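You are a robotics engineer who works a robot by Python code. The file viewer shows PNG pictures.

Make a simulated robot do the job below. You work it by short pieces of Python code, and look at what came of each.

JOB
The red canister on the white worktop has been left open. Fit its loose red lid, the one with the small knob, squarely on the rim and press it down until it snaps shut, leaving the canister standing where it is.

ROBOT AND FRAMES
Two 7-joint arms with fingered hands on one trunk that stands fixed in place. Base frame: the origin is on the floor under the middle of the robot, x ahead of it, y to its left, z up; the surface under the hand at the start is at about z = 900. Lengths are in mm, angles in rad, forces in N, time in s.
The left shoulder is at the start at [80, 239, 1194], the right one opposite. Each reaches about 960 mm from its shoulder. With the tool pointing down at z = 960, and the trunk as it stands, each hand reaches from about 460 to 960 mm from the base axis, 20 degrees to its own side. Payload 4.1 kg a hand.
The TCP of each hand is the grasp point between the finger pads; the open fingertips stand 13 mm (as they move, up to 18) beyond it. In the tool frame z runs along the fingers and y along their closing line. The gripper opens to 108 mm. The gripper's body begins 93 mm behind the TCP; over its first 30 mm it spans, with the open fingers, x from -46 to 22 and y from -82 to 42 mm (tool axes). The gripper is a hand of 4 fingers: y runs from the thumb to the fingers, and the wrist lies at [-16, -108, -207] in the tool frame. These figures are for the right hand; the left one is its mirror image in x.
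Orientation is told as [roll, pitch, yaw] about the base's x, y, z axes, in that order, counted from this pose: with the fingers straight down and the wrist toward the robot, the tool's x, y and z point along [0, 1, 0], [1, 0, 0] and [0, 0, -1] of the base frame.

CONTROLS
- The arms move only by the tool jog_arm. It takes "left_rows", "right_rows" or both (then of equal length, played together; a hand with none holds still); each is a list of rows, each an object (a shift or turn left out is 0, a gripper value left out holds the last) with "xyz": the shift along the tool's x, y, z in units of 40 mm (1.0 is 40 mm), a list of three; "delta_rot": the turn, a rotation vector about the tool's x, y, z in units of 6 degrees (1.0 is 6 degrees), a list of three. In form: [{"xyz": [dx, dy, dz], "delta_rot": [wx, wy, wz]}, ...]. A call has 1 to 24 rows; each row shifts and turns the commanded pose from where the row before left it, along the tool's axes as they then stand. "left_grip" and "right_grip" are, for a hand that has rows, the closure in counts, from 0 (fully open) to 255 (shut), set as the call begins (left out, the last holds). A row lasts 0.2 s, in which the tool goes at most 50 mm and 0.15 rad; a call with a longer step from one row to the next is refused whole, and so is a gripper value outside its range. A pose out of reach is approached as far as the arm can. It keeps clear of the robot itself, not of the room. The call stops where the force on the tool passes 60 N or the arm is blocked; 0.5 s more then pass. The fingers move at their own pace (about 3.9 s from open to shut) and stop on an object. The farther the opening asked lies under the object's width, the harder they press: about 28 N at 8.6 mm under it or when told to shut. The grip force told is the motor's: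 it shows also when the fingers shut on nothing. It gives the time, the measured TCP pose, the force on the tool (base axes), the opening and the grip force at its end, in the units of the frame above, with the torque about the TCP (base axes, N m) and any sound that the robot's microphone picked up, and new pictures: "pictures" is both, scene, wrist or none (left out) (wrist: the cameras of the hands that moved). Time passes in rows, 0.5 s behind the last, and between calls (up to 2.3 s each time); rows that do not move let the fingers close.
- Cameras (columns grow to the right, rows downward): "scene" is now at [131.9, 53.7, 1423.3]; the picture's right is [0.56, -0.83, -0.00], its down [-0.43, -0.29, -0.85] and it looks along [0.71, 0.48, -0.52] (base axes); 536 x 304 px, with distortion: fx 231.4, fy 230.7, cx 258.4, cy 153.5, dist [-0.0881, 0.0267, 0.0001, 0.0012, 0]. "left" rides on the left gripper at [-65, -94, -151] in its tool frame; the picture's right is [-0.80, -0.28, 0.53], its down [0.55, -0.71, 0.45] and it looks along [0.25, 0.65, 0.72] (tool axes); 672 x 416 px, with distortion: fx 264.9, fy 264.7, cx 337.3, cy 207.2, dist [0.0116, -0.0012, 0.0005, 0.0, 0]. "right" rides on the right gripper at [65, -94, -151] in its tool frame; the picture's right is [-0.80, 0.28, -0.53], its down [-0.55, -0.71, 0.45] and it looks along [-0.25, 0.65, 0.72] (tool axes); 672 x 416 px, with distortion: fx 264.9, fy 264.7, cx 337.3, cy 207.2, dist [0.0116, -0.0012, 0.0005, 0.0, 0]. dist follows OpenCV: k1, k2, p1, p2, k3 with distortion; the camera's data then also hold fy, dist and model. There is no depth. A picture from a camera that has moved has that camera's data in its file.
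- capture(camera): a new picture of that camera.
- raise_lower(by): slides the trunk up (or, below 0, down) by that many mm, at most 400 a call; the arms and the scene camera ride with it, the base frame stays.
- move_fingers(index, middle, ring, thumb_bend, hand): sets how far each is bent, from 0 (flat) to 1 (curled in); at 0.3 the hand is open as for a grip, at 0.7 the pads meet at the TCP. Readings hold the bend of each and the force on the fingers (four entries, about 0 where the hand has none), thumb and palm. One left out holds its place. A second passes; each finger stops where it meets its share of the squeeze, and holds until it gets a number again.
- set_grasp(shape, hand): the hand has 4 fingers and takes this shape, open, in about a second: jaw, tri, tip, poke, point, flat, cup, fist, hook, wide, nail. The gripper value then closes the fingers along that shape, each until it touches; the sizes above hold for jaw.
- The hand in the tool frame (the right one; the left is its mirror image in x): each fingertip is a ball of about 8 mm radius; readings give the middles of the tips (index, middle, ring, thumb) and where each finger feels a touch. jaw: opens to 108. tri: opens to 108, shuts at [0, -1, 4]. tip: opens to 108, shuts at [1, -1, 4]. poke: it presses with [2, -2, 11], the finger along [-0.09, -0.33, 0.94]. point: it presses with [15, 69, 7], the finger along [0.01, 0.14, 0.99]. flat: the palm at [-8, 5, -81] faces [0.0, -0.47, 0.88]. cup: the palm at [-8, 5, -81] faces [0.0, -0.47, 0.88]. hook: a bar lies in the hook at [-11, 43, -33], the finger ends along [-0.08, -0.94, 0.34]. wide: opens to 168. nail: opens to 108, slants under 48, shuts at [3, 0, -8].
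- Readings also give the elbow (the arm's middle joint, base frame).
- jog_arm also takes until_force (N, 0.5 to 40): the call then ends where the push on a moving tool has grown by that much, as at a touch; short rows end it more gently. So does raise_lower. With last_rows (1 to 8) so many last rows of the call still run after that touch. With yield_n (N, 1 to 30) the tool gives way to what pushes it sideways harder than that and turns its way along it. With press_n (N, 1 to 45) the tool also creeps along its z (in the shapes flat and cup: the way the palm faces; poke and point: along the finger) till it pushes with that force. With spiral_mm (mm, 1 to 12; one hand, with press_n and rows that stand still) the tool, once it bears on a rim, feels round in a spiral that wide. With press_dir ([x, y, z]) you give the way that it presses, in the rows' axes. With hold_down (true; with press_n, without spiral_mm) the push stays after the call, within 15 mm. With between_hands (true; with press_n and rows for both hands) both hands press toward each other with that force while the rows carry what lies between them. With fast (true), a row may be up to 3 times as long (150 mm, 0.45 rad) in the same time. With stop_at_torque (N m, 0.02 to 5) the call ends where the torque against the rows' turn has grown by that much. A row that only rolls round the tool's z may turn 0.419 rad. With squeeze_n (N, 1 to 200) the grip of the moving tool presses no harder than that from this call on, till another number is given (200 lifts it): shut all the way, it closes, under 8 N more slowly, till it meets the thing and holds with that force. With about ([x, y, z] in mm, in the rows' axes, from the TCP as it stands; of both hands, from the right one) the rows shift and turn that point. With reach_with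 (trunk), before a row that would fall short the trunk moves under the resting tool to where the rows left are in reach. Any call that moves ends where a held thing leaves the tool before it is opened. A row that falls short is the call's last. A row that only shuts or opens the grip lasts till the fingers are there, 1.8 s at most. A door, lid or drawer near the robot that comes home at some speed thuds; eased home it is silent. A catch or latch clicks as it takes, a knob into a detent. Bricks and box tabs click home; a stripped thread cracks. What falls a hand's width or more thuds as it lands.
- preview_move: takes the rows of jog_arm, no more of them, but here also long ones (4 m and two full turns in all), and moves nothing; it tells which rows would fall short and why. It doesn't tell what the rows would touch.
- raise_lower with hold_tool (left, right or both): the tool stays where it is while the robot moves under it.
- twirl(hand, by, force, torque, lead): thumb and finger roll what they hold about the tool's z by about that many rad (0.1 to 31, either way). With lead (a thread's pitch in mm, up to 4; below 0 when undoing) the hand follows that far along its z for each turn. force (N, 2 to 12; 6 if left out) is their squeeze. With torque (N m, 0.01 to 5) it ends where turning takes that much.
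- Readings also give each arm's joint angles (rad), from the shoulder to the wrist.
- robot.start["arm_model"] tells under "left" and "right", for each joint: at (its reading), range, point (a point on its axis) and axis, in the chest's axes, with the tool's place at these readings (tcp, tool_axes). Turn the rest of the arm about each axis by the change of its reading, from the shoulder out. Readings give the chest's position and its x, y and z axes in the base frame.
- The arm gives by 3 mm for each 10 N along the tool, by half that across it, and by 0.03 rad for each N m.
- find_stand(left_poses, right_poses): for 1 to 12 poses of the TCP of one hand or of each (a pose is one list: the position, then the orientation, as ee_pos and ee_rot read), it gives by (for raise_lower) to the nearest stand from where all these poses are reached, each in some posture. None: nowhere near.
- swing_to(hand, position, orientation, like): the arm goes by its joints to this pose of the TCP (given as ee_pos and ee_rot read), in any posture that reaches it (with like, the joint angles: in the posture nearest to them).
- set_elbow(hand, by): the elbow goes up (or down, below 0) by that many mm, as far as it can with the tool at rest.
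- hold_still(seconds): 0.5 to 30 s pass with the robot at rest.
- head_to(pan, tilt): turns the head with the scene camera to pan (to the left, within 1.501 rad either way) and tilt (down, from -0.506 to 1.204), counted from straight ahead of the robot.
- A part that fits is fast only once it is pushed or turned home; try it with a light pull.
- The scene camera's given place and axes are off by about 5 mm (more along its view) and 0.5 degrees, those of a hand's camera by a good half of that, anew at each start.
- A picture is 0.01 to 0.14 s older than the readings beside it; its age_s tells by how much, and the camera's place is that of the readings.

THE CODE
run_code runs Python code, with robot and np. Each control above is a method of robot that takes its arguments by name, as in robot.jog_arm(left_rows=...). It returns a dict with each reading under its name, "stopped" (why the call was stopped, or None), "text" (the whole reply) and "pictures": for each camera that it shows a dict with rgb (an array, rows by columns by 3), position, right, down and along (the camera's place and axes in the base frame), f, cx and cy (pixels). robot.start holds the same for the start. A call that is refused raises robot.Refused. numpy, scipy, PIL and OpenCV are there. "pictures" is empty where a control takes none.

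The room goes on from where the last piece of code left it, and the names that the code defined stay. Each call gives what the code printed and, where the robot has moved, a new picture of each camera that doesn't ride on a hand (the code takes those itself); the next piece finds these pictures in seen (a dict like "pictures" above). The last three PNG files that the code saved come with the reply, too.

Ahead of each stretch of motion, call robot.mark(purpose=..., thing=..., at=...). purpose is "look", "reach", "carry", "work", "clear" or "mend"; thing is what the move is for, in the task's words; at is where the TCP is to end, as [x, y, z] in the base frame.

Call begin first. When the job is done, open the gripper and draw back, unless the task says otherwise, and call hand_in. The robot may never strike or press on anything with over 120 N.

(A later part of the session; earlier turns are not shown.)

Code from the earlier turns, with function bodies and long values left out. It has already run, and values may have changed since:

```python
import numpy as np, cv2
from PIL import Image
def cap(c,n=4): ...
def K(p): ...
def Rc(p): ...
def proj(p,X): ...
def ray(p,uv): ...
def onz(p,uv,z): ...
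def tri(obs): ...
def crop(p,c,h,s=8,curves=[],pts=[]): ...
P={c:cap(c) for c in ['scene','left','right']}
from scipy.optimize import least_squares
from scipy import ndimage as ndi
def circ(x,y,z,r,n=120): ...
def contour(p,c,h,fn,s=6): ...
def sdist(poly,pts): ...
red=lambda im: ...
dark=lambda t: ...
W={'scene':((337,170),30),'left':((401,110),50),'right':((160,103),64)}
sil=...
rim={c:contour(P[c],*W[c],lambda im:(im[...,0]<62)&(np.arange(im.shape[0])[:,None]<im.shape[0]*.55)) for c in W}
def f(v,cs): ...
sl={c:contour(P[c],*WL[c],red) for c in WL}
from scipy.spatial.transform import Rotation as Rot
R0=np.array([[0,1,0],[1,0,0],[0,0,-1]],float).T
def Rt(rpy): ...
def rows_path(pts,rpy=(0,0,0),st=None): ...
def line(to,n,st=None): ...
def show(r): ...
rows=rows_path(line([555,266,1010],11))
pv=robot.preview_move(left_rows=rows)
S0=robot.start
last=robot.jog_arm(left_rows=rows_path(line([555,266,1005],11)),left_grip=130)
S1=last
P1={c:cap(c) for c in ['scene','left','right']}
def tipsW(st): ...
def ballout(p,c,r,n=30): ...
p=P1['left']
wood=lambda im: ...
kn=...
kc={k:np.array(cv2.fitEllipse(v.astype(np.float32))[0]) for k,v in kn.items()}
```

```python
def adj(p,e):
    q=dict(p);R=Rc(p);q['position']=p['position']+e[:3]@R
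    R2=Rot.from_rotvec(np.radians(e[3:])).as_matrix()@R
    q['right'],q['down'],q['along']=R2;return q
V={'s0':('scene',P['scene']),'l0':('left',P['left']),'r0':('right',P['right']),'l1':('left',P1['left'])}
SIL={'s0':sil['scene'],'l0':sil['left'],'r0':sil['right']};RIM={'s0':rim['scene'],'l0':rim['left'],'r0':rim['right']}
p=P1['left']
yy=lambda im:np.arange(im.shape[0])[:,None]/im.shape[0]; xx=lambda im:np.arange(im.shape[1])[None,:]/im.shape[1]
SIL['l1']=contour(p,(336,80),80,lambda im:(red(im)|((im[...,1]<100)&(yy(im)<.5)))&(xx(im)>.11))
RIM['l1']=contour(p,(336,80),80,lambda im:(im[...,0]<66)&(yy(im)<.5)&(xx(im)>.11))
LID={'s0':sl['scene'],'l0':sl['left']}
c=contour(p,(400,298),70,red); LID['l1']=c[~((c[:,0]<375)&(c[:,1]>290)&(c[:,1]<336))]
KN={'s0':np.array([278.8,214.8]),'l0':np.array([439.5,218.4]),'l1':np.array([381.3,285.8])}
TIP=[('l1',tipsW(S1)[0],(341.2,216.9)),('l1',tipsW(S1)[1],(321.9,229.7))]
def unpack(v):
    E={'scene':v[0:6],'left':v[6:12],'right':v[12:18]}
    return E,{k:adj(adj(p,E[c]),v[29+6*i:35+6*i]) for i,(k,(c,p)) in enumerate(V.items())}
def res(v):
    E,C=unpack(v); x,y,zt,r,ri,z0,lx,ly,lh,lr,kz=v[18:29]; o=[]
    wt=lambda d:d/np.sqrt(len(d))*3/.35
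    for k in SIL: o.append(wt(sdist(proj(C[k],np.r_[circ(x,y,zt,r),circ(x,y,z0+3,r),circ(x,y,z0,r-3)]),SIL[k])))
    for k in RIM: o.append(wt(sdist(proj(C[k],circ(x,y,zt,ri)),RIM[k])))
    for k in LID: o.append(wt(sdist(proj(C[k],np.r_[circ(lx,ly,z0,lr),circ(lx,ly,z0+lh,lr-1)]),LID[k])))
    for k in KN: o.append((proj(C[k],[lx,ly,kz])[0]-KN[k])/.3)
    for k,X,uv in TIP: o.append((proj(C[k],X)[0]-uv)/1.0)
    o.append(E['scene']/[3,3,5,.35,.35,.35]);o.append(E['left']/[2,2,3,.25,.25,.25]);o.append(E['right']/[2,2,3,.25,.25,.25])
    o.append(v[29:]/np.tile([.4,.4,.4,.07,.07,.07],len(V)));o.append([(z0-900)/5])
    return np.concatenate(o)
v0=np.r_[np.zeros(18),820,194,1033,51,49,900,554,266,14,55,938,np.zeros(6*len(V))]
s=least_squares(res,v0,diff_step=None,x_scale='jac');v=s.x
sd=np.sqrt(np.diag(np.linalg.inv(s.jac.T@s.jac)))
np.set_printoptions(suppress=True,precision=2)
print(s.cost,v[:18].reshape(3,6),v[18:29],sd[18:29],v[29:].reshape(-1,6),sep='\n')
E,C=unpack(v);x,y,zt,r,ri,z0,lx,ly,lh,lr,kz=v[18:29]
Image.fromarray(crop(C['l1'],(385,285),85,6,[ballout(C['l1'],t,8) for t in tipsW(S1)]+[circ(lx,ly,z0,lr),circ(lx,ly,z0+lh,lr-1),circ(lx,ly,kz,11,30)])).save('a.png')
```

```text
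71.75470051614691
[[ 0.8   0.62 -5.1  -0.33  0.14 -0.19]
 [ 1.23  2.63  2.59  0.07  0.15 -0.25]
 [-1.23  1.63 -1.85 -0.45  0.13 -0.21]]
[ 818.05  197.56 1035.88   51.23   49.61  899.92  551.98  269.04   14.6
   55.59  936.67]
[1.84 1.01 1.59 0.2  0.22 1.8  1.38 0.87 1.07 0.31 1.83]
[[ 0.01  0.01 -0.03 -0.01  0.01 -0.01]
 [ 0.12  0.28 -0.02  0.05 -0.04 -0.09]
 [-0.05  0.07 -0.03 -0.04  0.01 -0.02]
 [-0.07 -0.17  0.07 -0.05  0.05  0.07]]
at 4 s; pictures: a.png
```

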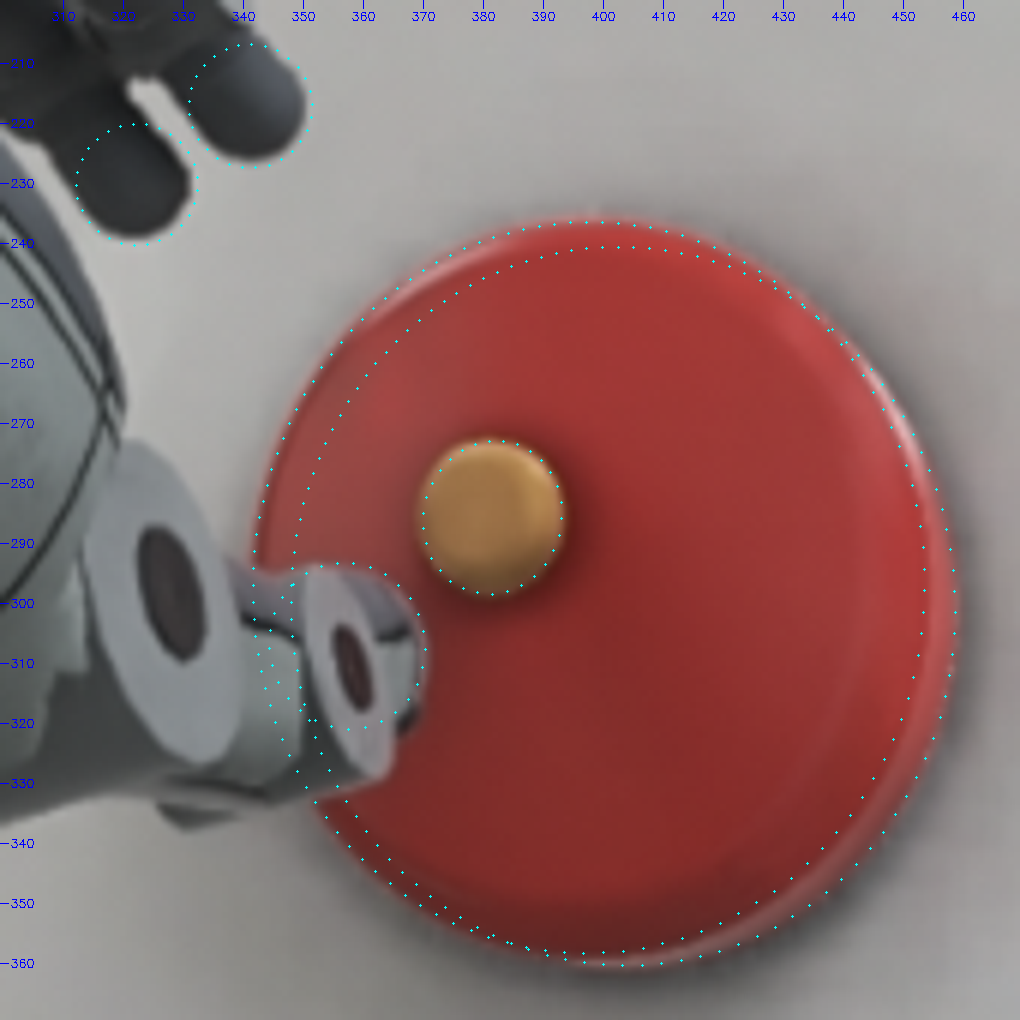

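```python
robot.mark(purpose='reach',thing='red lid (its knob)',at=[551.5,269,938])
last=robot.jog_arm(left_rows=rows_path(line([551.5,268.7,938.5],7)),left_grip=155)
show(last);S2=last
P2={c:cap(c) for c in ['scene','left']}
q=adj(P2['left'],E['left'])
Image.fromarray(crop(q,(360,270),100,5,[ballout(q,t,8) for t in tipsW(S2)]+[circ(lx,ly,z0,lr),circ(lx,ly,z0+lh,lr-1),circ(lx,ly,kz,11,30)])).save('a.png')
Image.fromarray(crop(P2['scene'],(279,213),35,10)).save('b.png')
print(tipsW(S2))
```

```text
time: 6.0
left_ee_pos: [552.7, 268.1, 937.5]
left_ee_rot: [0.002, -0.005, -0.002]
left_ft_force: [0.9, -0.4, 3.8]
left_wrist_torque: [-0.01, -0.07, -0.01]
left_grip_width: 41.4
left_finger_force: 0.1
left_shape: tri
left_bend: [0.54, 0.54, 0.95, 0.55]
left_finger forces: [0.0, 2.9, 0.0, 0.0, 0.0, 0.1]
left_fingertips: [[-9.1, 28.9, 3.8], [10.5, 29.2, 4.2], [26.4, -8.5, -60.4], [1.8, -30.0, 3.0]]
left_touch: [-, [4.8, 27.2, 12.3], -, -]
left_joint angles: [-1.138, 2.553, 0.906, 1.988, -2.094, 0.672, -1.642]
left_elbow: [294.1, 476.2, 1372.1]
left joints allow a turn about the tool's z of: [0.349, 0.0]
trunk travel left (down, up): [-698.0, 242.0]
chest position: [3.8, 0.2, 1193.6]
chest axes: [[1.0, 0.0, -0.0037], [0.0, 1.0, -0.0004], [0.0037, 0.0004, 1.0]]
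head pan, tilt: [0.593, 0.543]
[[581.6  258.95 933.83]
 [581.94 278.55 933.47]
 [543.95 294.4  997.91]
 [522.72 269.97 934.35]]
at 6 s; pictures: scene, a.png, b.png
```

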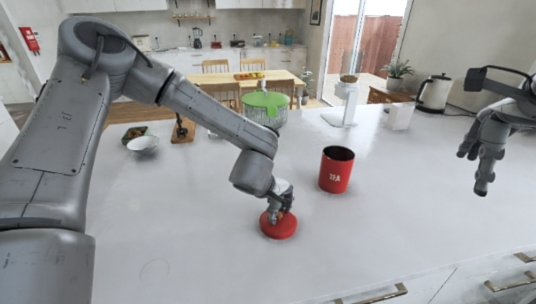

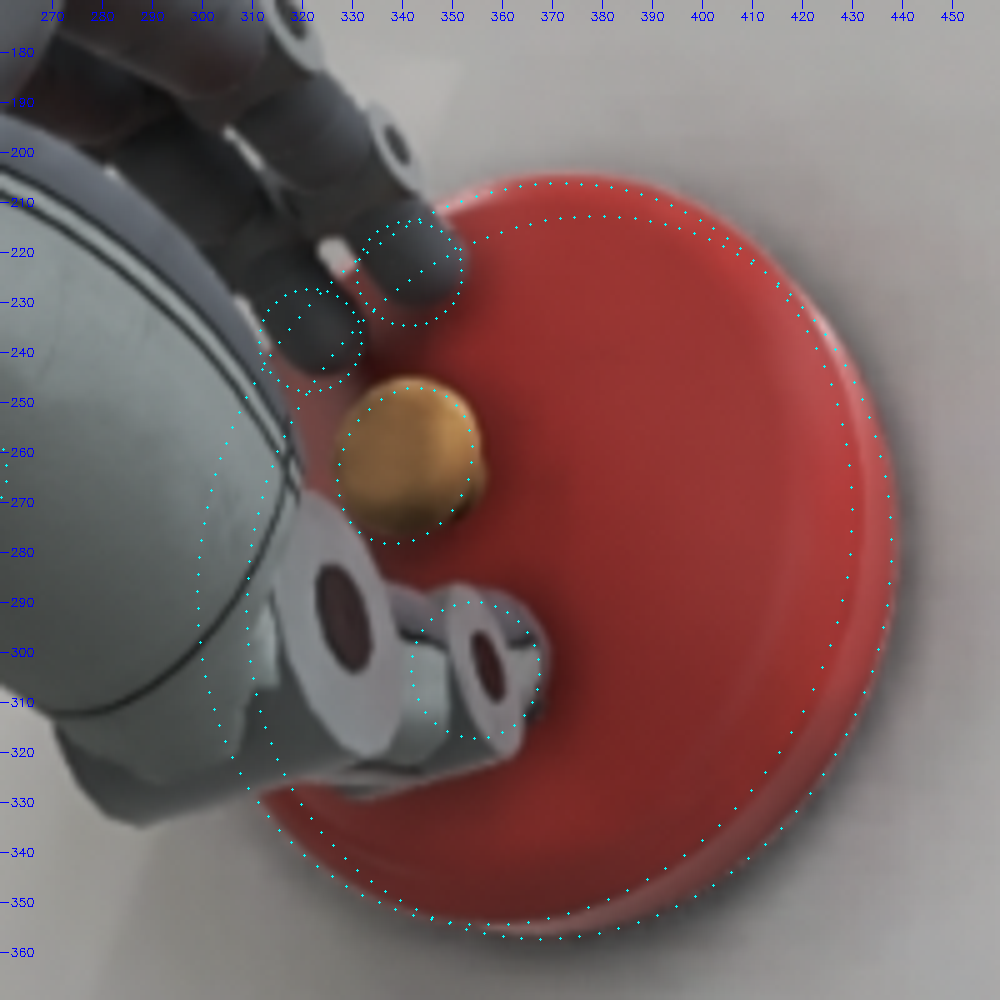

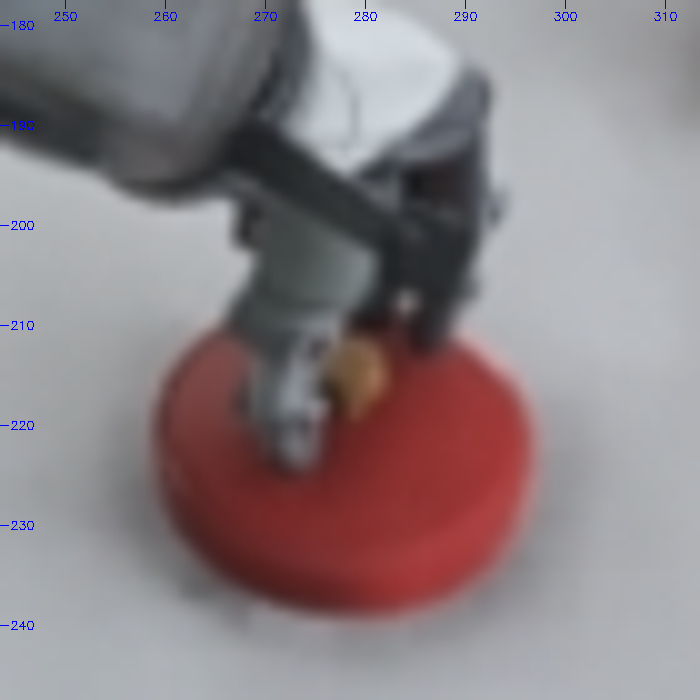

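```python
robot.mark(purpose='reach',thing='red lid (its knob)',at=[552.5,268,939])
last=robot.jog_arm(left_rows=[{'xyz':[0,0,-1.8/40]}]+[{'xyz':[0,0,0]}]*5,left_grip=255,squeeze_n=18)
show(last);S3=last
P3={c:cap(c) for c in ['scene','left']}
q=adj(P3['left'],E['left'])
Image.fromarray(crop(q,(360,270),100,5,[ballout(q,t,8) for t in tipsW(S3)]+[circ(lx,ly,z0,lr),circ(lx,ly,z0+lh,lr-1),circ(lx,ly,kz,11,30)])).save('a.png')
print(tipsW(S3))
```

```text
time: 7.7
left_ee_pos: [552.4, 267.2, 938.5]
left_ee_rot: [0.001, 0.002, 0.001]
left_ft_force: [-0.3, 0.8, 1.2]
left_mean force: [-0.66, 0.37, 2.03]
left_wrist_torque: [-0.01, 0.14, -0.06]
left_grip_width: 12.8
left_finger_force: 18.4
left_shape: tri
left_bend: [0.66, 0.65, 0.97, 0.65]
left_finger forces: [8.1, 6.9, 0.0, 0.0, 19.8, 0.1]
left_fingertips: [[-10.1, 12.7, 3.7], [10.3, 14.3, 4.0], [26.6, -8.6, -62.9], [0.1, -14.6, 2.6]]
left_touch: [[-7.3, 10.6, 2.9], [7.2, 10.2, 2.2], -, [-0.3, -11.0, 4.9]]
left_joint angles: [-1.131, 2.55, 0.899, 1.988, -2.079, 0.668, -1.655]
left_elbow: [293.8, 475.0, 1377.4]
left joints allow a turn about the tool's z of: [0.349, 0.0]
trunk travel left (down, up): [-698.0, 242.0]
chest position: [3.9, 0.4, 1193.5]
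chest axes: [[1.0, 0.0, -0.0038], [0.0, 1.0, -0.0006], [0.0038, 0.0006, 1.0]]
head pan, tilt: [0.593, 0.543]
[[ 565.1   257.12  934.76]
 [ 566.68  277.52  934.48]
 [ 543.9   293.73 1001.44]
 [ 537.79  267.29  935.93]]
at 8 s; pictures: scene, a.png
```

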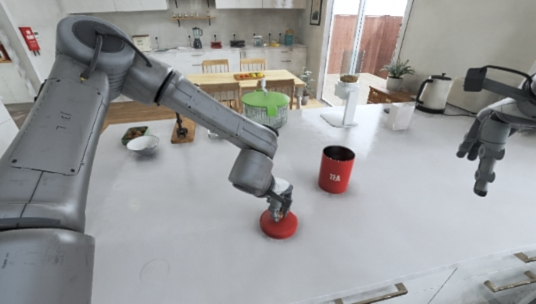

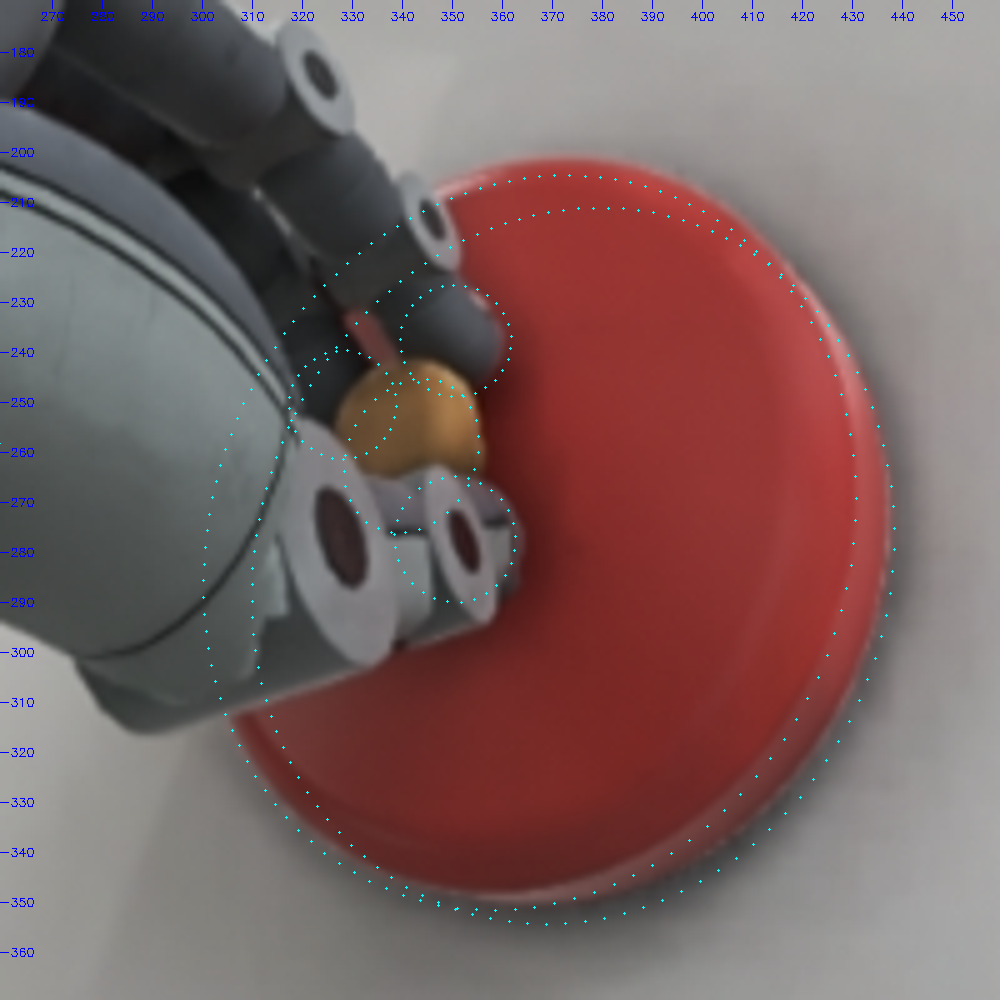

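```python
def bez(ctrl,n,st=None):
    c=[np.array((st or last)['left_ee_pos'],float)]+[np.array(a,float) for a in ctrl]
    t=np.arange(1,n+1)/n;out=[]
    for a in t*t*(3-2*t):
        b=c
        while len(b)>1: b=[b[i]*(1-a)+b[i+1]*a for i in range(len(b)-1)]
        out.append(b[0])
    return out
robot.mark(purpose='carry',thing='red lid',at=[818,197,1075])
rows=rows_path(bez([[552,267,1010],[590,258,1110],[690,232,1112]],14))
print(robot.preview_move(left_rows=rows)['text'])
last=robot.jog_arm(left_rows=rows)
show(last);S4=last
P4={c:cap(c) for c in ['scene','left','right']}
q=adj(P4['left'],E['left'])
Image.fromarray(crop(q,(370,225),140,4,[ballout(q,t,8) for t in tipsW(S4)]+[circ(x,y,zt,r),circ(x,y,z0,r)])).save('a.png')
im=Image.fromarray(P4['right']['rgb']); im.resize((im.width*2,im.height*2),Image.LANCZOS).save('right.png')
Image.fromarray(crop(P4['scene'],(325,150),50,8)).save('b.png')
```

```text
left hand would fall short: row 12, 13 (row 12: joint 1, 2 at its end (1 is at the shoulder); short by 18.0 mm and 0.0 rad; another posture of the arm reaches the last pose; with reach_with the robot looks for a place from which the rows are in reach)
left fingertips at the last pose, as now bent (base frame): [[701.0, 223.0, 1110.0], [702.0, 243.0, 1110.0], [679.0, 259.0, 1177.0], [674.0, 233.0, 1111.0]]
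time: 10.7
left_ee_pos: [655.3, 241.7, 1110.9]
left_ee_rot: [0.003, -0.007, -0.004]
left_ft_force: [-0.1, 0.2, -0.1]
left_wrist_torque: [-0.03, -0.02, 0.0]
left_grip_width: 12.1
left_finger_force: 17.8
left_shape: tri
left_bend: [0.66, 0.66, 1.0, 0.66]
left_finger forces: [10.6, 7.9, 0.0, 0.0, 19.1, 0.0]
left_fingertips: [[-10.1, 12.7, 3.7], [10.3, 14.3, 4.0], [27.5, -5.2, -71.4], [0.1, -14.6, 2.6]]
left_touch: [[-6.0, 11.0, 5.2], [8.3, 9.9, 1.5], -, [-0.5, -10.1, 2.9]]
left_joint angles: [-1.148, 2.552, 1.267, 1.562, -1.534, 0.922, -2.332]
left_elbow: [292.6, 471.9, 1380.0]
left hand out of reach, approached as far as the arm can: row 12 (row 12: joint 1, 2 at its end (1 is at the shoulder); short by 16.0 mm and 0.0 rad)
left joints allow a turn about the tool's z of: [0.349, 0.0]
trunk travel left (down, up): [-698.0, 242.0]
chest position: [4.3, 0.3, 1193.3]
chest axes: [[1.0, 0.0, -0.0042], [0.0, 1.0, -0.0005], [0.0042, 0.0005, 1.0]]
head pan, tilt: [0.593, 0.543]
at 11 s; pictures: scene, a.png, right.png, b.png
```

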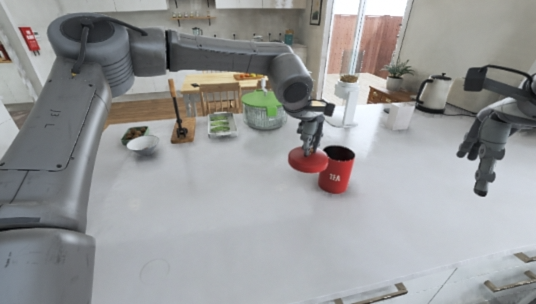

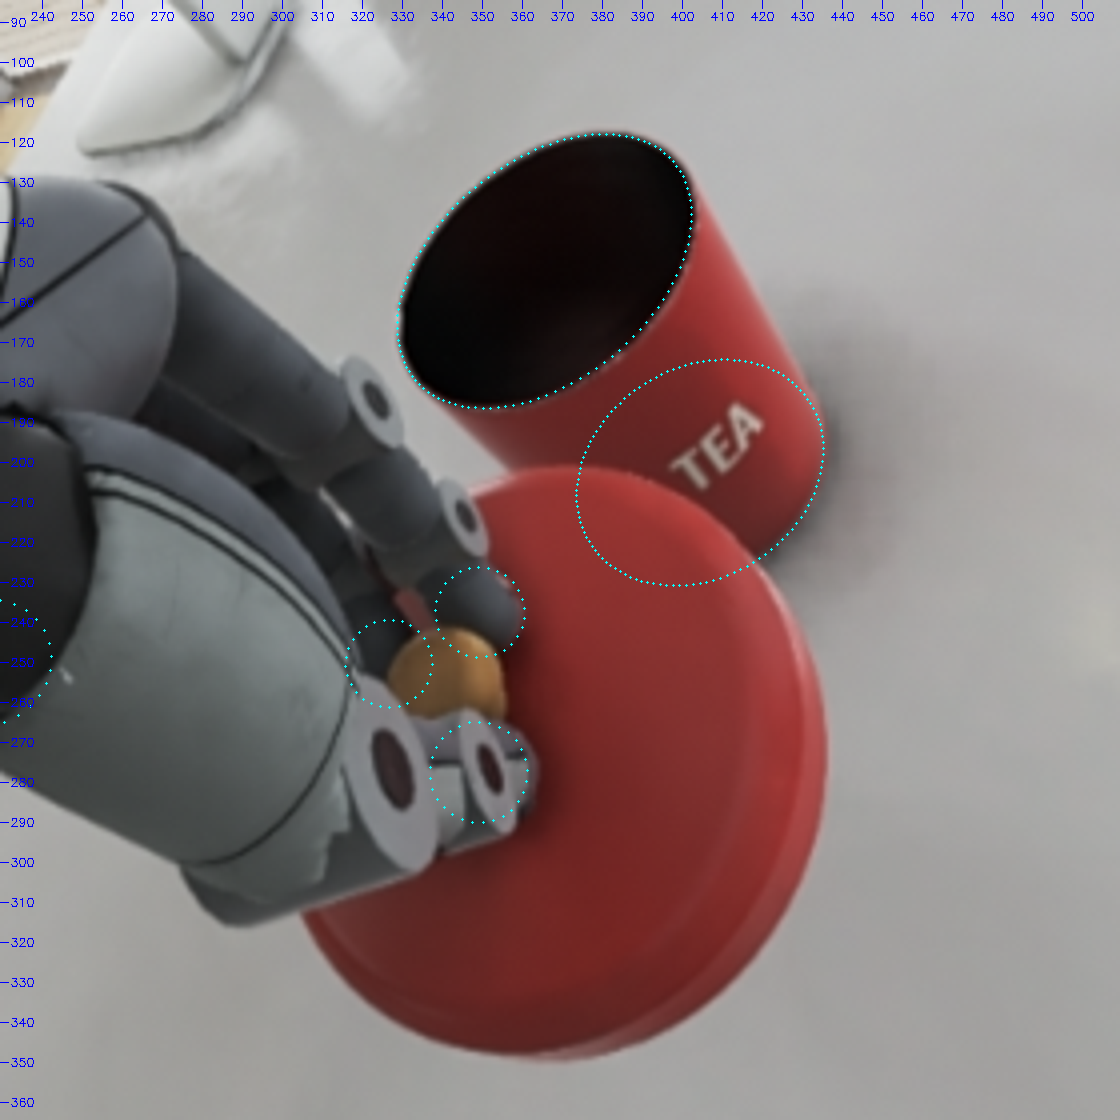

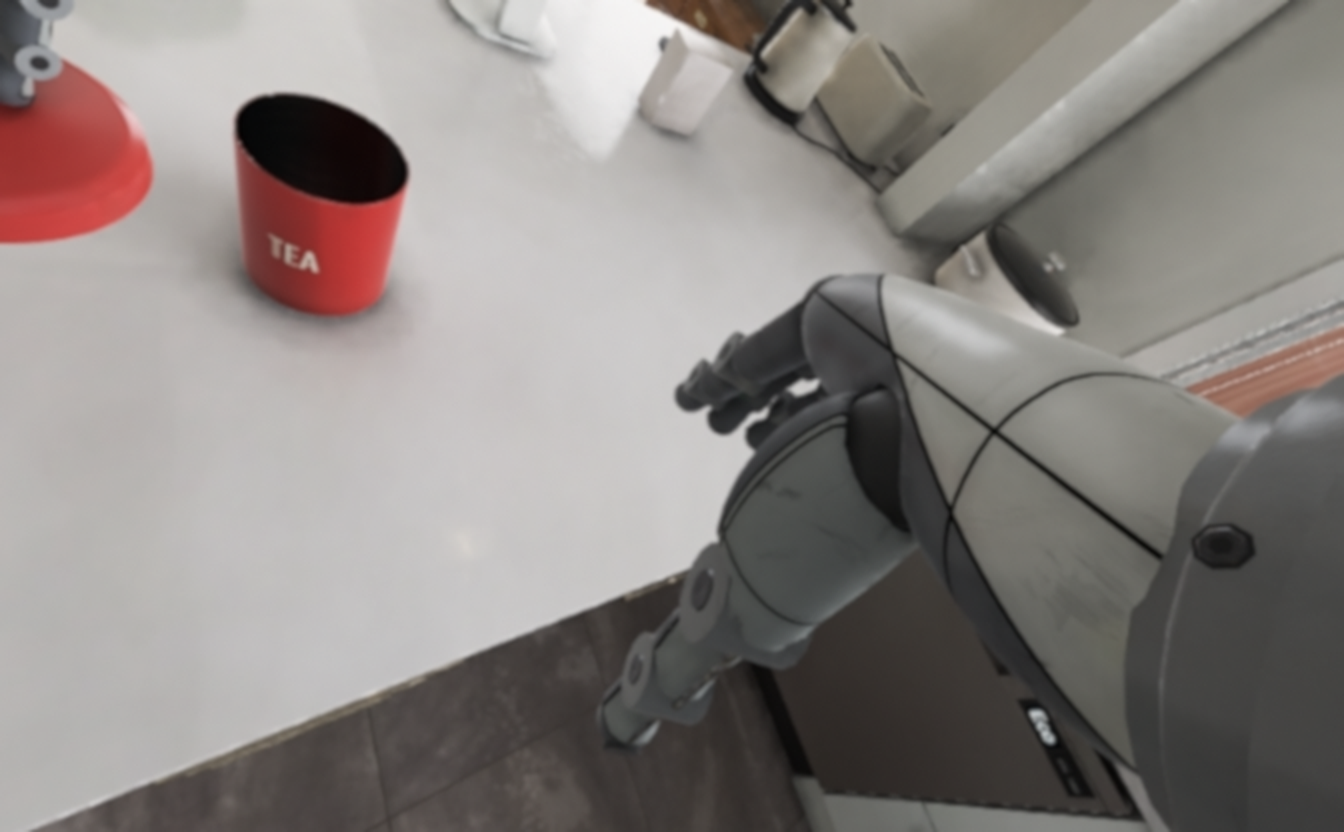

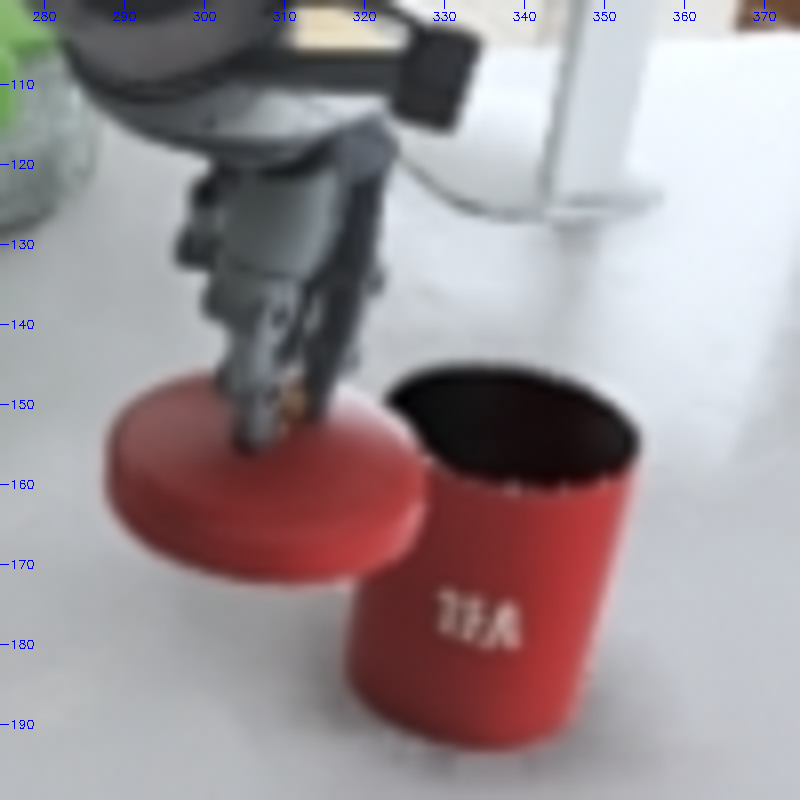

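```python
for tgt,rpy in [([818,197,1095],(0,0,0)),([818,197,1095],(0,0,.3)),([818,197,1095],(0,0,-.3)),([818,197,1095],(0,0,.6))]:
    print(rpy,robot.preview_move(left_rows=rows_path(line(tgt,10)+[np.array([818,197,1060.])],rpy))['text'].split('\n')[0])
M=S0['arm_model']['left']
def fk(q,st=None,full=False):
    st=st or last
    R=np.eye(3);t=np.zeros(3);pts=[]
    for i in range(7):
        a=np.array(M['axis'][i]);a/=np.linalg.norm(a);pt=np.array(M['point'][i]);pts.append(R@pt+t)
        Ri=Rot.from_rotvec(a*(q[i]-M['at'][i])).as_matrix()
        t=R@(pt-Ri@pt)+t;R=R@Ri
    Cx=np.array(st['chest axes']).T;c=np.array(st['chest position'])
    out=c+Cx@(R@M['tcp']+t),Cx@R@np.array(M['tool_axes']).T
    return (*out,[c+Cx@a for a in pts]) if full else out
print(fk(S4['left_joint angles']))
lo,hi=np.array(M['range']).T
def ik(pos,R,ez,q0,dz=0):
    def f(q):
        p,Rr,pts=fk(q,full=True)
        return np.r_[p+[0,0,dz]-pos,300*Rot.from_matrix(Rr@R.T).as_rotvec(),.05*(pts[3][2]-ez)]
    s=least_squares(f,np.clip(q0,lo+.02,hi-.02),bounds=(lo+.01,hi-.01));return s.x,np.linalg.norm(s.fun[:6]),fk(s.x,full=True)[2][3]
for pos in [S4['left_ee_pos'],[818,197,1095],[818,197,1060]]:
    print(pos);q0=np.array(S4['left_joint angles'])
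    for ez in [1380,1410,1440,1470,1440,1400,1350,1300,1250]:
        qq,e,el=ik(np.array(pos),R0,ez,q0);print(ez,qq,round(e,1),el);q0=qq
    q0=np.array(S0['left_joint angles']);print('from start')
    for ez in [1250,1300,1350,1400,1440]:
        qq,e,el=ik(np.array(pos),R0,ez,q0);print(ez,qq,round(e,1),el);q0=qq
```

```text
(0, 0, 0) left hand would fall short: row 1, 2, 3, 4, 5, 6, 7, 8, 9, 10, 11 (row 1: joint 1, 2 at its end (1 is at the shoulder); short by 4.0 mm and 0.0 rad; another posture of the arm reaches the last pose; with reach_with the robot looks for a place from which the rows are in reach)
(0, 0, 0.3) left hand would fall short: row 1, 2, 3, 4, 5, 6, 7, 8, 9, 10, 11 (row 1: joint 1, 2 at its end (1 is at the shoulder); short by 5.0 mm and 0.017 rad; another posture of the arm reaches the last pose; with reach_with the robot looks for a place from which the rows are in reach)
(0, 0, -0.3) left hand would fall short: row 2, 3, 4, 5, 6, 7, 8, 9, 11 (row 2: joint 1, 2 at its end (1 is at the shoulder); short by 15.0 mm and 0.017 rad; another posture of the arm reaches the last pose; with reach_with the robot looks for a place from which the rows are in reach)
(0, 0, 0.6) left hand would fall short: row 1, 2, 3, 4, 5, 6, 7, 8, 9, 10, 11 (row 1: joint 1, 2 at its end (1 is at the shoulder); short by 5.0 mm and 0.035 rad; another posture of the arm reaches the last pose; with reach_with the robot looks for a place from which the rows are in reach)
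(array([ 652.17,  241.05, 1116.2 ]), array([[ 0.  ,  1.  ,  0.01],
       [ 1.  , -0.  ,  0.  ],
       [ 0.  ,  0.01, -1.  ]]))
[655.3, 241.7, 1110.9]
1380 [-1.14  2.56  1.24  1.55 -1.51  0.9  -2.35] 2.6 [ 296.23  469.78 1384.19]
1410 [-1.14  2.56  1.24  1.55 -1.51  0.9  -2.35] 2.6 [ 296.23  469.78 1384.19]
1440 [-1.14  2.56  1.24  1.55 -1.51  0.9  -2.35] 2.6 [ 296.23  469.78 1384.19]
1470 [-1.14  2.56  1.24  1.55 -1.51  0.9  -2.35] 2.6 [ 296.23  469.78 1384.19]
1440 [-1.14  2.56  1.24  1.55 -1.51  0.9  -2.35] 2.6 [ 296.23  469.78 1384.19]
1400 [-1.14  2.56  1.24  1.55 -1.51  0.9  -2.35] 2.6 [ 296.23  469.78 1384.19]
1350 [-1.14  2.56  1.24  1.55 -1.51  0.9  -2.35] 2.6 [ 296.23  469.78 1384.19]
1300 [-1.14  2.56  1.24  1.55 -1.51  0.9  -2.35] 2.6 [ 296.23  469.78 1384.19]
1250 [-1.14  2.56  1.24  1.55 -1.51  0.9  -2.35] 2.6 [ 296.23  469.78 1384.19]
from start
1250 [ 1.32  1.19 -0.89  1.71 -1.91  1.4  -2.34] 0.0 [ 348.76  515.6  1250.  ]
1300 [ 1.52  1.25 -1.2   1.71 -1.81  1.25 -2.29] 0.0 [ 337.38  514.68 1300.  ]
1350 [ 1.76  1.28 -1.54  1.71 -1.71  1.08 -2.25] 0.0 [ 326.93  504.18 1350.  ]
1400 [ 2.    1.25 -1.9   1.7  -1.6   0.91 -2.24] 0.0 [ 317.57  483.06 1400.  ]
1440 [ 2.19  1.19 -2.19  1.7  -1.48  0.75 -2.24] 0.0 [ 311.01  456.61 1440.  ]
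[818, 197, 1095]
1380 [-1.14  2.56  1.12  1.43 -1.38  0.59 -2.49] 140.4 [ 296.66  471.78 1380.92]
1410 [-1.14  2.56  1.12  1.43 -1.38  0.59 -2.49] 140.4 [ 296.66  471.78 1380.92]
1440 [-1.14  2.56  1.12  1.43 -1.38  0.59 -2.49] 140.4 [ 296.66  471.78 1380.92]
1470 [-1.14  2.56  1.12  1.43 -1.38  0.59 -2.49] 140.4 [ 296.66  471.78 1380.92]
1440 [-1.14  2.56  1.12  1.43 -1.38  0.59 -2.49] 140.4 [ 296.66  471.78 1380.92]
1400 [-1.14  2.56  1.12  1.43 -1.38  0.59 -2.49] 140.4 [ 296.66  471.78 1380.92]
1350 [-1.14  2.56  1.12  1.43 -1.38  0.59 -2.49] 140.4 [ 296.66  471.78 1380.92]
1300 [-1.14  2.56  1.11  1.43 -1.38  0.59 -2.49] 140.4 [ 296.66  471.78 1380.92]
1250 [-1.14  2.56  1.11  1.43 -1.38  0.59 -2.49] 140.4 [ 296.66  471.78 1380.92]
from start
1250 [ 1.49  0.82 -1.06  1.02 -1.92  1.22 -2.62] 0.0 [ 437.41  396.16 1250.  ]
1300 [ 1.66  0.87 -1.45  1.01 -1.65  1.05 -2.59] 0.0 [ 430.47  392.37 1300.  ]
1350 [ 1.84  0.85 -1.88  1.01 -1.33  0.86 -2.6 ] 0.0 [ 423.05  373.51 1350.  ]
1400 [ 2.04  0.76 -2.38  1.05 -0.86  0.62 -2.74] 0.0 [ 414.7   333.34 1400.  ]
1440 [ 2.1   0.71 -2.56  1.08 -0.63  0.54 -2.84] 0.1 [ 411.71  314.17 1415.06]
[818, 197, 1060]
1380 [-1.14  2.56  1.06  1.47 -1.4   0.53 -2.46] 148.7 [ 296.73  472.76 1379.49]
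1410 [-1.14  2.56  1.06  1.47 -1.41  0.53 -2.46] 148.7 [ 296.73  472.75 1379.5 ]
1440 [-1.14  2.56  1.06  1.47 -1.41  0.53 -2.46] 148.7 [ 296.73  472.75 1379.5 ]
1470 [-1.14  2.56  1.06  1.47 -1.41  0.53 -2.46] 148.7 [ 296.73  472.75 1379.5 ]
1440 [-1.14  2.56  1.06  1.47 -1.41  0.53 -2.46] 148.7 [ 296.73  472.75 1379.5 ]
1400 [-1.14  2.56  1.06  1.47 -1.41  0.53 -2.46] 148.7 [ 296.73  472.75 1379.49]
1350 [-1.14  2.56  1.06  1.47 -1.41  0.53 -2.46] 148.7 [ 296.73  472.76 1379.49]
1300 [-1.14  2.56  1.06  1.47 -1.4   0.53 -2.46] 148.7 [ 296.73  472.76 1379.49]
1250 [-1.14  2.56  1.06  1.47 -1.4   0.53 -2.46] 148.7 [ 296.73  472.76 1379.49]
from start
1250 [ 1.5   0.84 -1.2   1.04 -1.86  1.12 -2.58] 0.0 [ 435.64  399.85 1250.  ]
1300 [ 1.67  0.86 -1.59  1.03 -1.6   0.95 -2.55] 0.0 [ 431.3  390.6 1300. ]
1350 [ 1.86  0.83 -2.02  1.04 -1.26  0.74 -2.58] 0.0 [ 426.46  365.33 1350.  ]
1400 [ 2.05  0.7  -2.56  1.1  -0.67  0.48 -2.81] 0.0 [ 420.26  314.02 1400.  ]
1440 [ 2.05  0.7  -2.56  1.1  -0.67  0.48 -2.81] 0.1 [ 420.2   314.02 1400.12]
at 11 s; pictures: scene
```

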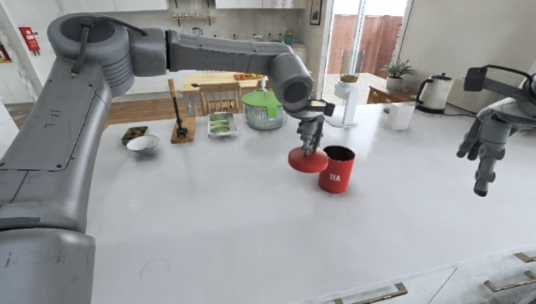

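```python
qa=np.array(S4['left_joint angles'])
for pos,ez in [([818,197,1130],1280),([760,215,1130],1280),([700,232,1125],1280),([700,232,1125],1220),([700,232,1125],1350)]:
    qb,e,el=ik(np.array(pos),R0,ez,np.array([1.32,1.19,-0.89,1.71,-1.91,1.4,-2.34]));print(pos,ez,qb)
    for a in np.linspace(0,1,11):
        pp,RR,pts=fk(qa+(qb-qa)*a,full=True);print('  ',pp.round(),round(np.degrees(np.arccos(-RR[2,2].clip(-1,1)))),pts[3].round())
print(robot.set_elbow.__doc__, robot.swing_to.__doc__)
```

```text
[818, 197, 1130] 1280 [ 1.58  0.84 -1.14  0.98 -1.83  1.22 -2.64]
   [ 652.  241. 1116.] 1 [ 296.  471. 1384.]
   [ 661.  385. 1205.] 10 [ 226.  506. 1413.]
   [ 631.  516. 1262.] 15 [ 161.  543. 1406.]
   [ 591.  620. 1268.] 17 [ 115.  576. 1369.]
   [ 569.  682. 1226.] 18 [ 100.  602. 1313.]
   [ 583.  692. 1159.] 19 [ 120.  615. 1252.]
   [ 632.  647. 1095.] 21 [ 171.  611. 1202.]
   [ 698.  556. 1056.] 22 [ 244.  585. 1176.]
   [ 758.  437. 1052.] 20 [ 324.  538. 1181.]
   [ 799.  311. 1079.] 13 [ 392.  472. 1218.]
   [ 818.  197. 1130.] 0 [ 435.  391. 1280.]
[760, 215, 1130] 1280 [ 1.53  0.99 -1.11  1.28 -1.85  1.28 -2.51]
   [ 652.  241. 1116.] 1 [ 296.  471. 1384.]
   [ 655.  369. 1194.] 10 [ 230.  502. 1414.]
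   [ 628.  484. 1248.] 14 [ 168.  535. 1413.]
   [ 592.  576. 1259.] 15 [ 121.  567. 1384.]
   [ 570.  631. 1231.] 15 [ 101.  594. 1335.]
   [ 577.  642. 1179.] 16 [ 112.  611. 1280.]
   [ 612.  607. 1126.] 17 [ 152.  613. 1232.]
   [ 663.  532. 1091.] 18 [ 215.  598. 1203.]
   [ 711.  429. 1082.] 17 [ 287.  564. 1201.]
   [ 745.  318. 1097.] 11 [ 355.  512. 1228.]
   [ 760.  215. 1130.] 0 [ 404.  445. 1280.]
[700, 232, 1125] 1280 [ 1.48  1.14 -1.07  1.53 -1.85  1.31 -2.39]
   [ 652.  241. 1116.] 1 [ 296.  471. 1384.]
   [ 650.  355. 1186.] 9 [ 234.  499. 1415.]
   [ 624.  457. 1234.] 13 [ 174.  529. 1418.]
   [ 591.  537. 1248.] 14 [ 128.  559. 1396.]
   [ 568.  586. 1229.] 13 [ 103.  585. 1355.]
   [ 567.  598. 1189.] 13 [ 106.  604. 1305.]
   [ 590.  570. 1145.] 14 [ 136.  612. 1260.]
   [ 627.  507. 1112.] 15 [ 188.  605. 1229.]
   [ 664.  419. 1099.] 14 [ 252.  582. 1220.]
   [ 689.  322. 1105.] 9 [ 317.  543. 1238.]
   [ 700.  232. 1125.] 0 [ 369.  489. 1280.]
[700, 232, 1125] 1220 [ 1.28  1.03 -0.73  1.54 -2.02  1.5  -2.47]
   [ 652.  241. 1116.] 1 [ 296.  471. 1384.]
   [ 649.  357. 1187.] 9 [ 234.  502. 1412.]
   [ 622.  461. 1237.] 14 [ 174.  534. 1412.]
   [ 586.  543. 1252.] 14 [ 127.  564. 1386.]
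   [ 559.  596. 1233.] 13 [ 102.  591. 1342.]
   [ 555.  612. 1192.] 11 [ 104.  609. 1288.]
   [ 576.  589. 1146.] 11 [ 133.  616. 1237.]
   [ 613.  530. 1111.] 12 [ 185.  607. 1198.]
   [ 654.  442. 1096.] 11 [ 252.  582. 1180.]
   [ 686.  339. 1102.] 8 [ 322.  540. 1188.]
   [ 700.  232. 1125.] 0 [ 384.  482. 1220.]
[700, 232, 1125] 1350 [ 1.76  1.18 -1.54  1.53 -1.66  1.08 -2.35]
   [ 652.  241. 1116.] 1 [ 296.  471. 1384.]
   [ 651.  357. 1185.] 9 [ 232.  497. 1419.]
   [ 625.  460. 1232.] 13 [ 171.  526. 1424.]
   [ 593.  540. 1243.] 14 [ 123.  557. 1401.]
   [ 574.  584. 1219.] 14 [ 101.  583. 1359.]
   [ 580.  585. 1175.] 16 [ 108.  602. 1312.]
   [ 608.  545. 1131.] 18 [ 144.  609. 1273.]
   [ 645.  472. 1103.] 19 [ 199.  600. 1252.]
   [ 676.  382. 1094.] 17 [ 262.  574. 1258.]
   [ 693.  296. 1102.] 11 [ 318.  533. 1292.]
   [ 700.  232. 1125.] 0 [ 354.  479. 1350.]
None None
at 11 s; pictures: none, as the robot has not moved
```

```python
V.update({'l2':('left',P2['left']),'l4':('left',P4['left']),'s4':('scene',P4['scene']),'r4':('right',P4['right'])})
c=contour(P2['left'],(370,280),85,red);LID['l2']=c[((c[:,0]>360)&(c[:,1]<213))|(c[:,0]>375)|(c[:,1]>332)]
p=P4['left']
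RIM['l4']=contour(p,(366,152),42,lambda im:(im[...,0]<62)&~((xx(im)<.12)&(yy(im)>.86)))
c=contour(p,(370,275),85,red)
HL={'l4':c[((c[:,0]>424)&(c[:,1]>238))|(c[:,1]>316)]}
# near edge of lid against the canister, by the strongest radial step in red
ed=[]
for u in np.arange(360,416,2.):
    v0_=np.interp(u,[360,372,385,400,415],[201.5,200.7,202.3,209,222]);vs=np.arange(v0_-3,v0_+3,.1)
    pr=ndi.map_coordinates(ndi.gaussian_filter(p['rgb'].astype(float).sum(2),.6),[vs,np.full_like(vs,u)],order=3);ed.append((u,vs[np.argmax(np.gradient(pr))]))
HL['l4']=np.r_[HL['l4'],ed]
c=contour(P4['scene'],(308,160),24,red);HL['s4']=c[(c[:,0]<298)|((c[:,1]>165)&(c[:,0]<317)&(c[:,1]<173.5))]
c=contour(P4['right'],(55,75),55,red);HL['r4']=c[((c[:,0]>38)|(c[:,1]>110))&(c[:,0]>3)]
SIL['r4']=contour(P4['right'],*W['right'],lambda im:red(im)|((im[...,1]<100)&(yy(im)<.5)))
RIM['r4']=contour(P4['right'],*W['right'],lambda im:(im[...,0]<62)&(yy(im)<.55))
c=contour(P4['scene'],(342,155),15,lambda im:(im[...,0]<62));RIM['s4']=c[c[:,0]>330]
def lidpts(c,t,lr,lh,r2,h2):
    return np.r_[circ(0,0,0,lr),circ(0,0,lh,lr-1),circ(0,0,h2,r2)]@Rot.from_rotvec(np.radians([t[0],t[1],0])).as_matrix().T+c
nV=29+6*len(V)
def res2(w):
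    v=w[:nV];hc=w[nV:nV+3];ht=w[nV+3:nV+5];r2,h2=w[nV+5:nV+7];b=dict(zip('slr',w[nV+7:nV+10]));b2=dict(zip('slr',w[nV+10:nV+13]))
    E,C=unpack(v); x,y,zt,r,ri,z0,lx,ly,lh,lr,kz=v[18:29]; o=[]
    wt=lambda d:np.sign(d)*np.sqrt(2*.25*(np.sqrt(1+d*d/.25)-1))/np.sqrt(len(d))*3/.3
    for k in SIL: o.append(wt(sdist(proj(C[k],np.r_[circ(x,y,zt,r),circ(x,y,z0+3,r),circ(x,y,z0,r-3)]),SIL[k])-b[k[0]]))
    for k in RIM: o.append(wt(sdist(proj(C[k],circ(x,y,zt,ri)),RIM[k])-b2[k[0]]))
    for k in LID: o.append(wt(sdist(proj(C[k],lidpts([lx,ly,z0],[0,0],lr,lh,r2,h2)),LID[k])-b[k[0]]))
    for k in HL: o.append(wt(sdist(proj(C[k],lidpts(hc,ht,lr,lh,r2,h2)),HL[k])-b[k[0]]))
    for k in KN: o.append((proj(C[k],[lx,ly,kz])[0]-KN[k])/.3)
    o.append((proj(C['l4'],hc+Rot.from_rotvec(np.radians([*ht,0])).apply([0,0,kz-z0]))[0]-[340.8,256.2])/.7)
    for k,X,uv in TIP: o.append((proj(C[k],X)[0]-uv)/1.2)
    o.append(E['scene']/[3,3,5,.35,.35,.35]);o.append(E['left']/[2,2,3,.25,.25,.25]);o.append(E['right']/[2,2,3,.25,.25,.25])
    o.append(v[29:]/np.tile([.5,.5,.5,.08,.08,.08],len(V)));o.append([(z0-900)/5,(r2-48)/3,(h2-19)/3]);o.append(w[nV+7:]/.5)
    return np.concatenate(o)
KN['l2']=np.array([341.3,260.0])
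w0=np.r_[v[:29],np.zeros(6*len(V)),655,241,1073,0,0,48,19,np.zeros(6)]
s=least_squares(res2,w0,x_scale='jac',max_nfev=40);w=s.x;sd=np.sqrt(np.diag(np.linalg.inv(s.jac.T@s.jac)))
print(s.cost,w[:18].reshape(3,6),w[18:29],sd[18:29],w[29:nV].reshape(-1,6),w[nV:],sd[nV:],sep='\n')
E,C=unpack(w[:nV]);x,y,zt,r,ri,z0,lx,ly,lh,lr,kz=w[18:29];hc=w[nV:nV+3];ht=w[nV+3:nV+5];r2,h2=w[nV+5:nV+7]
R4=Rt(S4['left_ee_rot']);lid_t=R4.T@(hc-S4['left_ee_pos']);lid_n=R4.T@Rot.from_rotvec(np.radians([*ht,0])).apply([0,0,1]);print(lid_t,lid_n*57.3)
L=lidpts(hc,ht,lr,lh,r2,h2)
Image.fromarray(np.hstack([crop(C['l4'],(370,275),90,4,[L],HL['l4'][::3]),crop(C['s4'],(308,160),30,12,[L],HL['s4'][::2]),crop(C['r4'],(60,75),60,6,[L],HL['r4'][::3])])).save('a.png')
```

```text
110.97952954897238
[[-1.25 -0.84 -3.33 -0.27 -0.06 -0.19]
 [ 1.02  3.17  1.17 -0.09  0.14 -0.26]
 [-1.45  1.07 -0.05 -0.51  0.2  -0.1 ]]
[ 816.24  196.36 1038.07   51.4    50.79  902.4   550.66  267.87   15.42
   55.34  939.1 ]
[1.75 1.   1.58 0.3  0.32 1.77 1.39 0.9  0.64 0.3  1.7 ]
[[ 0.14  0.03  0.07  0.   -0.02  0.01]
 [ 0.36  0.3   0.03  0.06 -0.08 -0.1 ]
 [-0.05 -0.07 -0.08 -0.05  0.01 -0.02]
 [ 0.22 -0.32 -0.32 -0.09  0.04  0.05]
 [-0.38  0.65 -0.02  0.04  0.02  0.01]
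 [-0.13 -0.43  0.33 -0.02  0.03  0.02]
 [-0.18 -0.06 -0.1  -0.02  0.02 -0.01]
 [-0.05  0.14  0.08  0.    0.01  0.01]]
[ 658.31  242.38 1073.44    0.24   -1.35   48.     19.     -0.36   -0.03
   -0.52   -0.66   -0.31   -1.08]
[1.45 0.94 1.65 0.53 0.47 3.   3.   0.1  0.14 0.22 0.1  0.15 0.19]
[ 0.58  2.74 37.48] [ -0.08  -0.95 -57.29]
at 11 s; pictures: none, as the robot has not moved
```

```python
from scipy.optimize import minimize
rpyF=(0.0,0.015,0.0)
RF=Rt(rpyF)
seat=np.array([x,y,zt])-RF@lid_t;print('TCP with lid edge at rim height',seat)
above=seat+[0,0,40]
off=fk(qa)[0]-S4['left_ee_pos']
qb,e,el=ik(above+off,RF,1270,np.array([1.5,.9,-1.1,1.1,-1.8,1.2,-2.6]));print(qb,e)
def trace(qm,n=10):
    qs=[qa+(qm-qa)*a for a in np.linspace(0,1,n+1)]+[qm+(qb-qm)*a for a in np.linspace(0,1,n+1)[1:]]
    o=[fk(q_,full=True) for q_ in qs];return np.array([a[0]-off for a in o]),np.array([np.degrees(np.arccos((-a[1][2,2]).clip(-1,1))) for a in o]),np.array([a[2][3] for a in o])
def cost(qm):
    pp,tl,_=trace(qm,7)
    return np.linalg.norm(np.diff(pp,axis=0),axis=1).sum()+(tl**2).mean()*1.5+(np.clip(1110-pp[:,2],0,None)**2).sum()*.3+5*(np.sum((qm-qa)**2)+np.sum((qm-qb)**2))
best=min((minimize(cost,q0,method='L-BFGS-B',bounds=list(zip(lo+.15,hi-.15))) for q0 in [np.array(S0['left_joint angles']),(qa+qb)/2]),key=lambda a:a.fun)
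qm=best.x;print(qm,best.fun)
for a in zip(*trace(qm)): print(a[0].round(),round(a[1],1),a[2].round())
pm,Rm=fk(qm);pm=pm-off;rpym=Rot.from_matrix(Rm@R0.T).as_euler('xyz');print(pm,rpym)
```

```text
TCP with lid edge at rim height [ 814.06  195.78 1075.59]
[ 1.55  0.84 -1.1   1.01 -1.87  1.25 -2.63] 5.266656035178432e-12
[ 0.78  1.74 -0.43  2.02 -1.41  1.1  -2.85] 910.7497852909819
[ 655.  242. 1111.] 0.6 [ 296.  471. 1384.]
[ 641.  296. 1150.] 6.3 [ 256.  485. 1412.]
[ 621.  345. 1181.] 10.0 [ 215.  501. 1428.]
[ 595.  387. 1203.] 11.8 [ 176.  518. 1431.]
[ 570.  419. 1212.] 11.9 [ 142.  537. 1423.]
[ 547.  438. 1209.] 10.7 [ 116.  555. 1406.]
[ 529.  443. 1199.] 8.5 [ 101.  572. 1382.]
[ 518.  434. 1183.] 6.1 [  97.  587. 1354.]
[ 511.  411. 1166.] 4.0 [ 105.  598. 1327.]
[ 506.  376. 1151.] 2.6 [ 124.  604. 1304.]
[ 501.  333. 1139.] 1.8 [ 151.  605. 1287.]
[ 540.  337. 1140.] 4.8 [ 180.  603. 1267.]
[ 578.  336. 1138.] 7.1 [ 211.  596. 1252.]
[ 615.  330. 1133.] 8.8 [ 244.  585. 1240.]
[ 651.  320. 1128.] 9.8 [ 277.  569. 1233.]
[ 684.  305. 1122.] 10.0 [ 310.  549. 1230.]
[ 716.  287. 1116.] 9.5 [ 341.  525. 1231.]
[ 745.  266. 1112.] 8.2 [ 370.  497. 1236.]
[ 771.  243. 1110.] 6.2 [ 395.  466. 1244.]
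[ 794.  219. 1111.] 3.6 [ 418.  431. 1256.]
[ 814.  196. 1116.] 0.7 [ 435.  395. 1270.]
[ 500.89  333.36 1139.3 ] [-0.01 -0.03 -0.35]
at 11 s; pictures: none, as the robot has not moved
```

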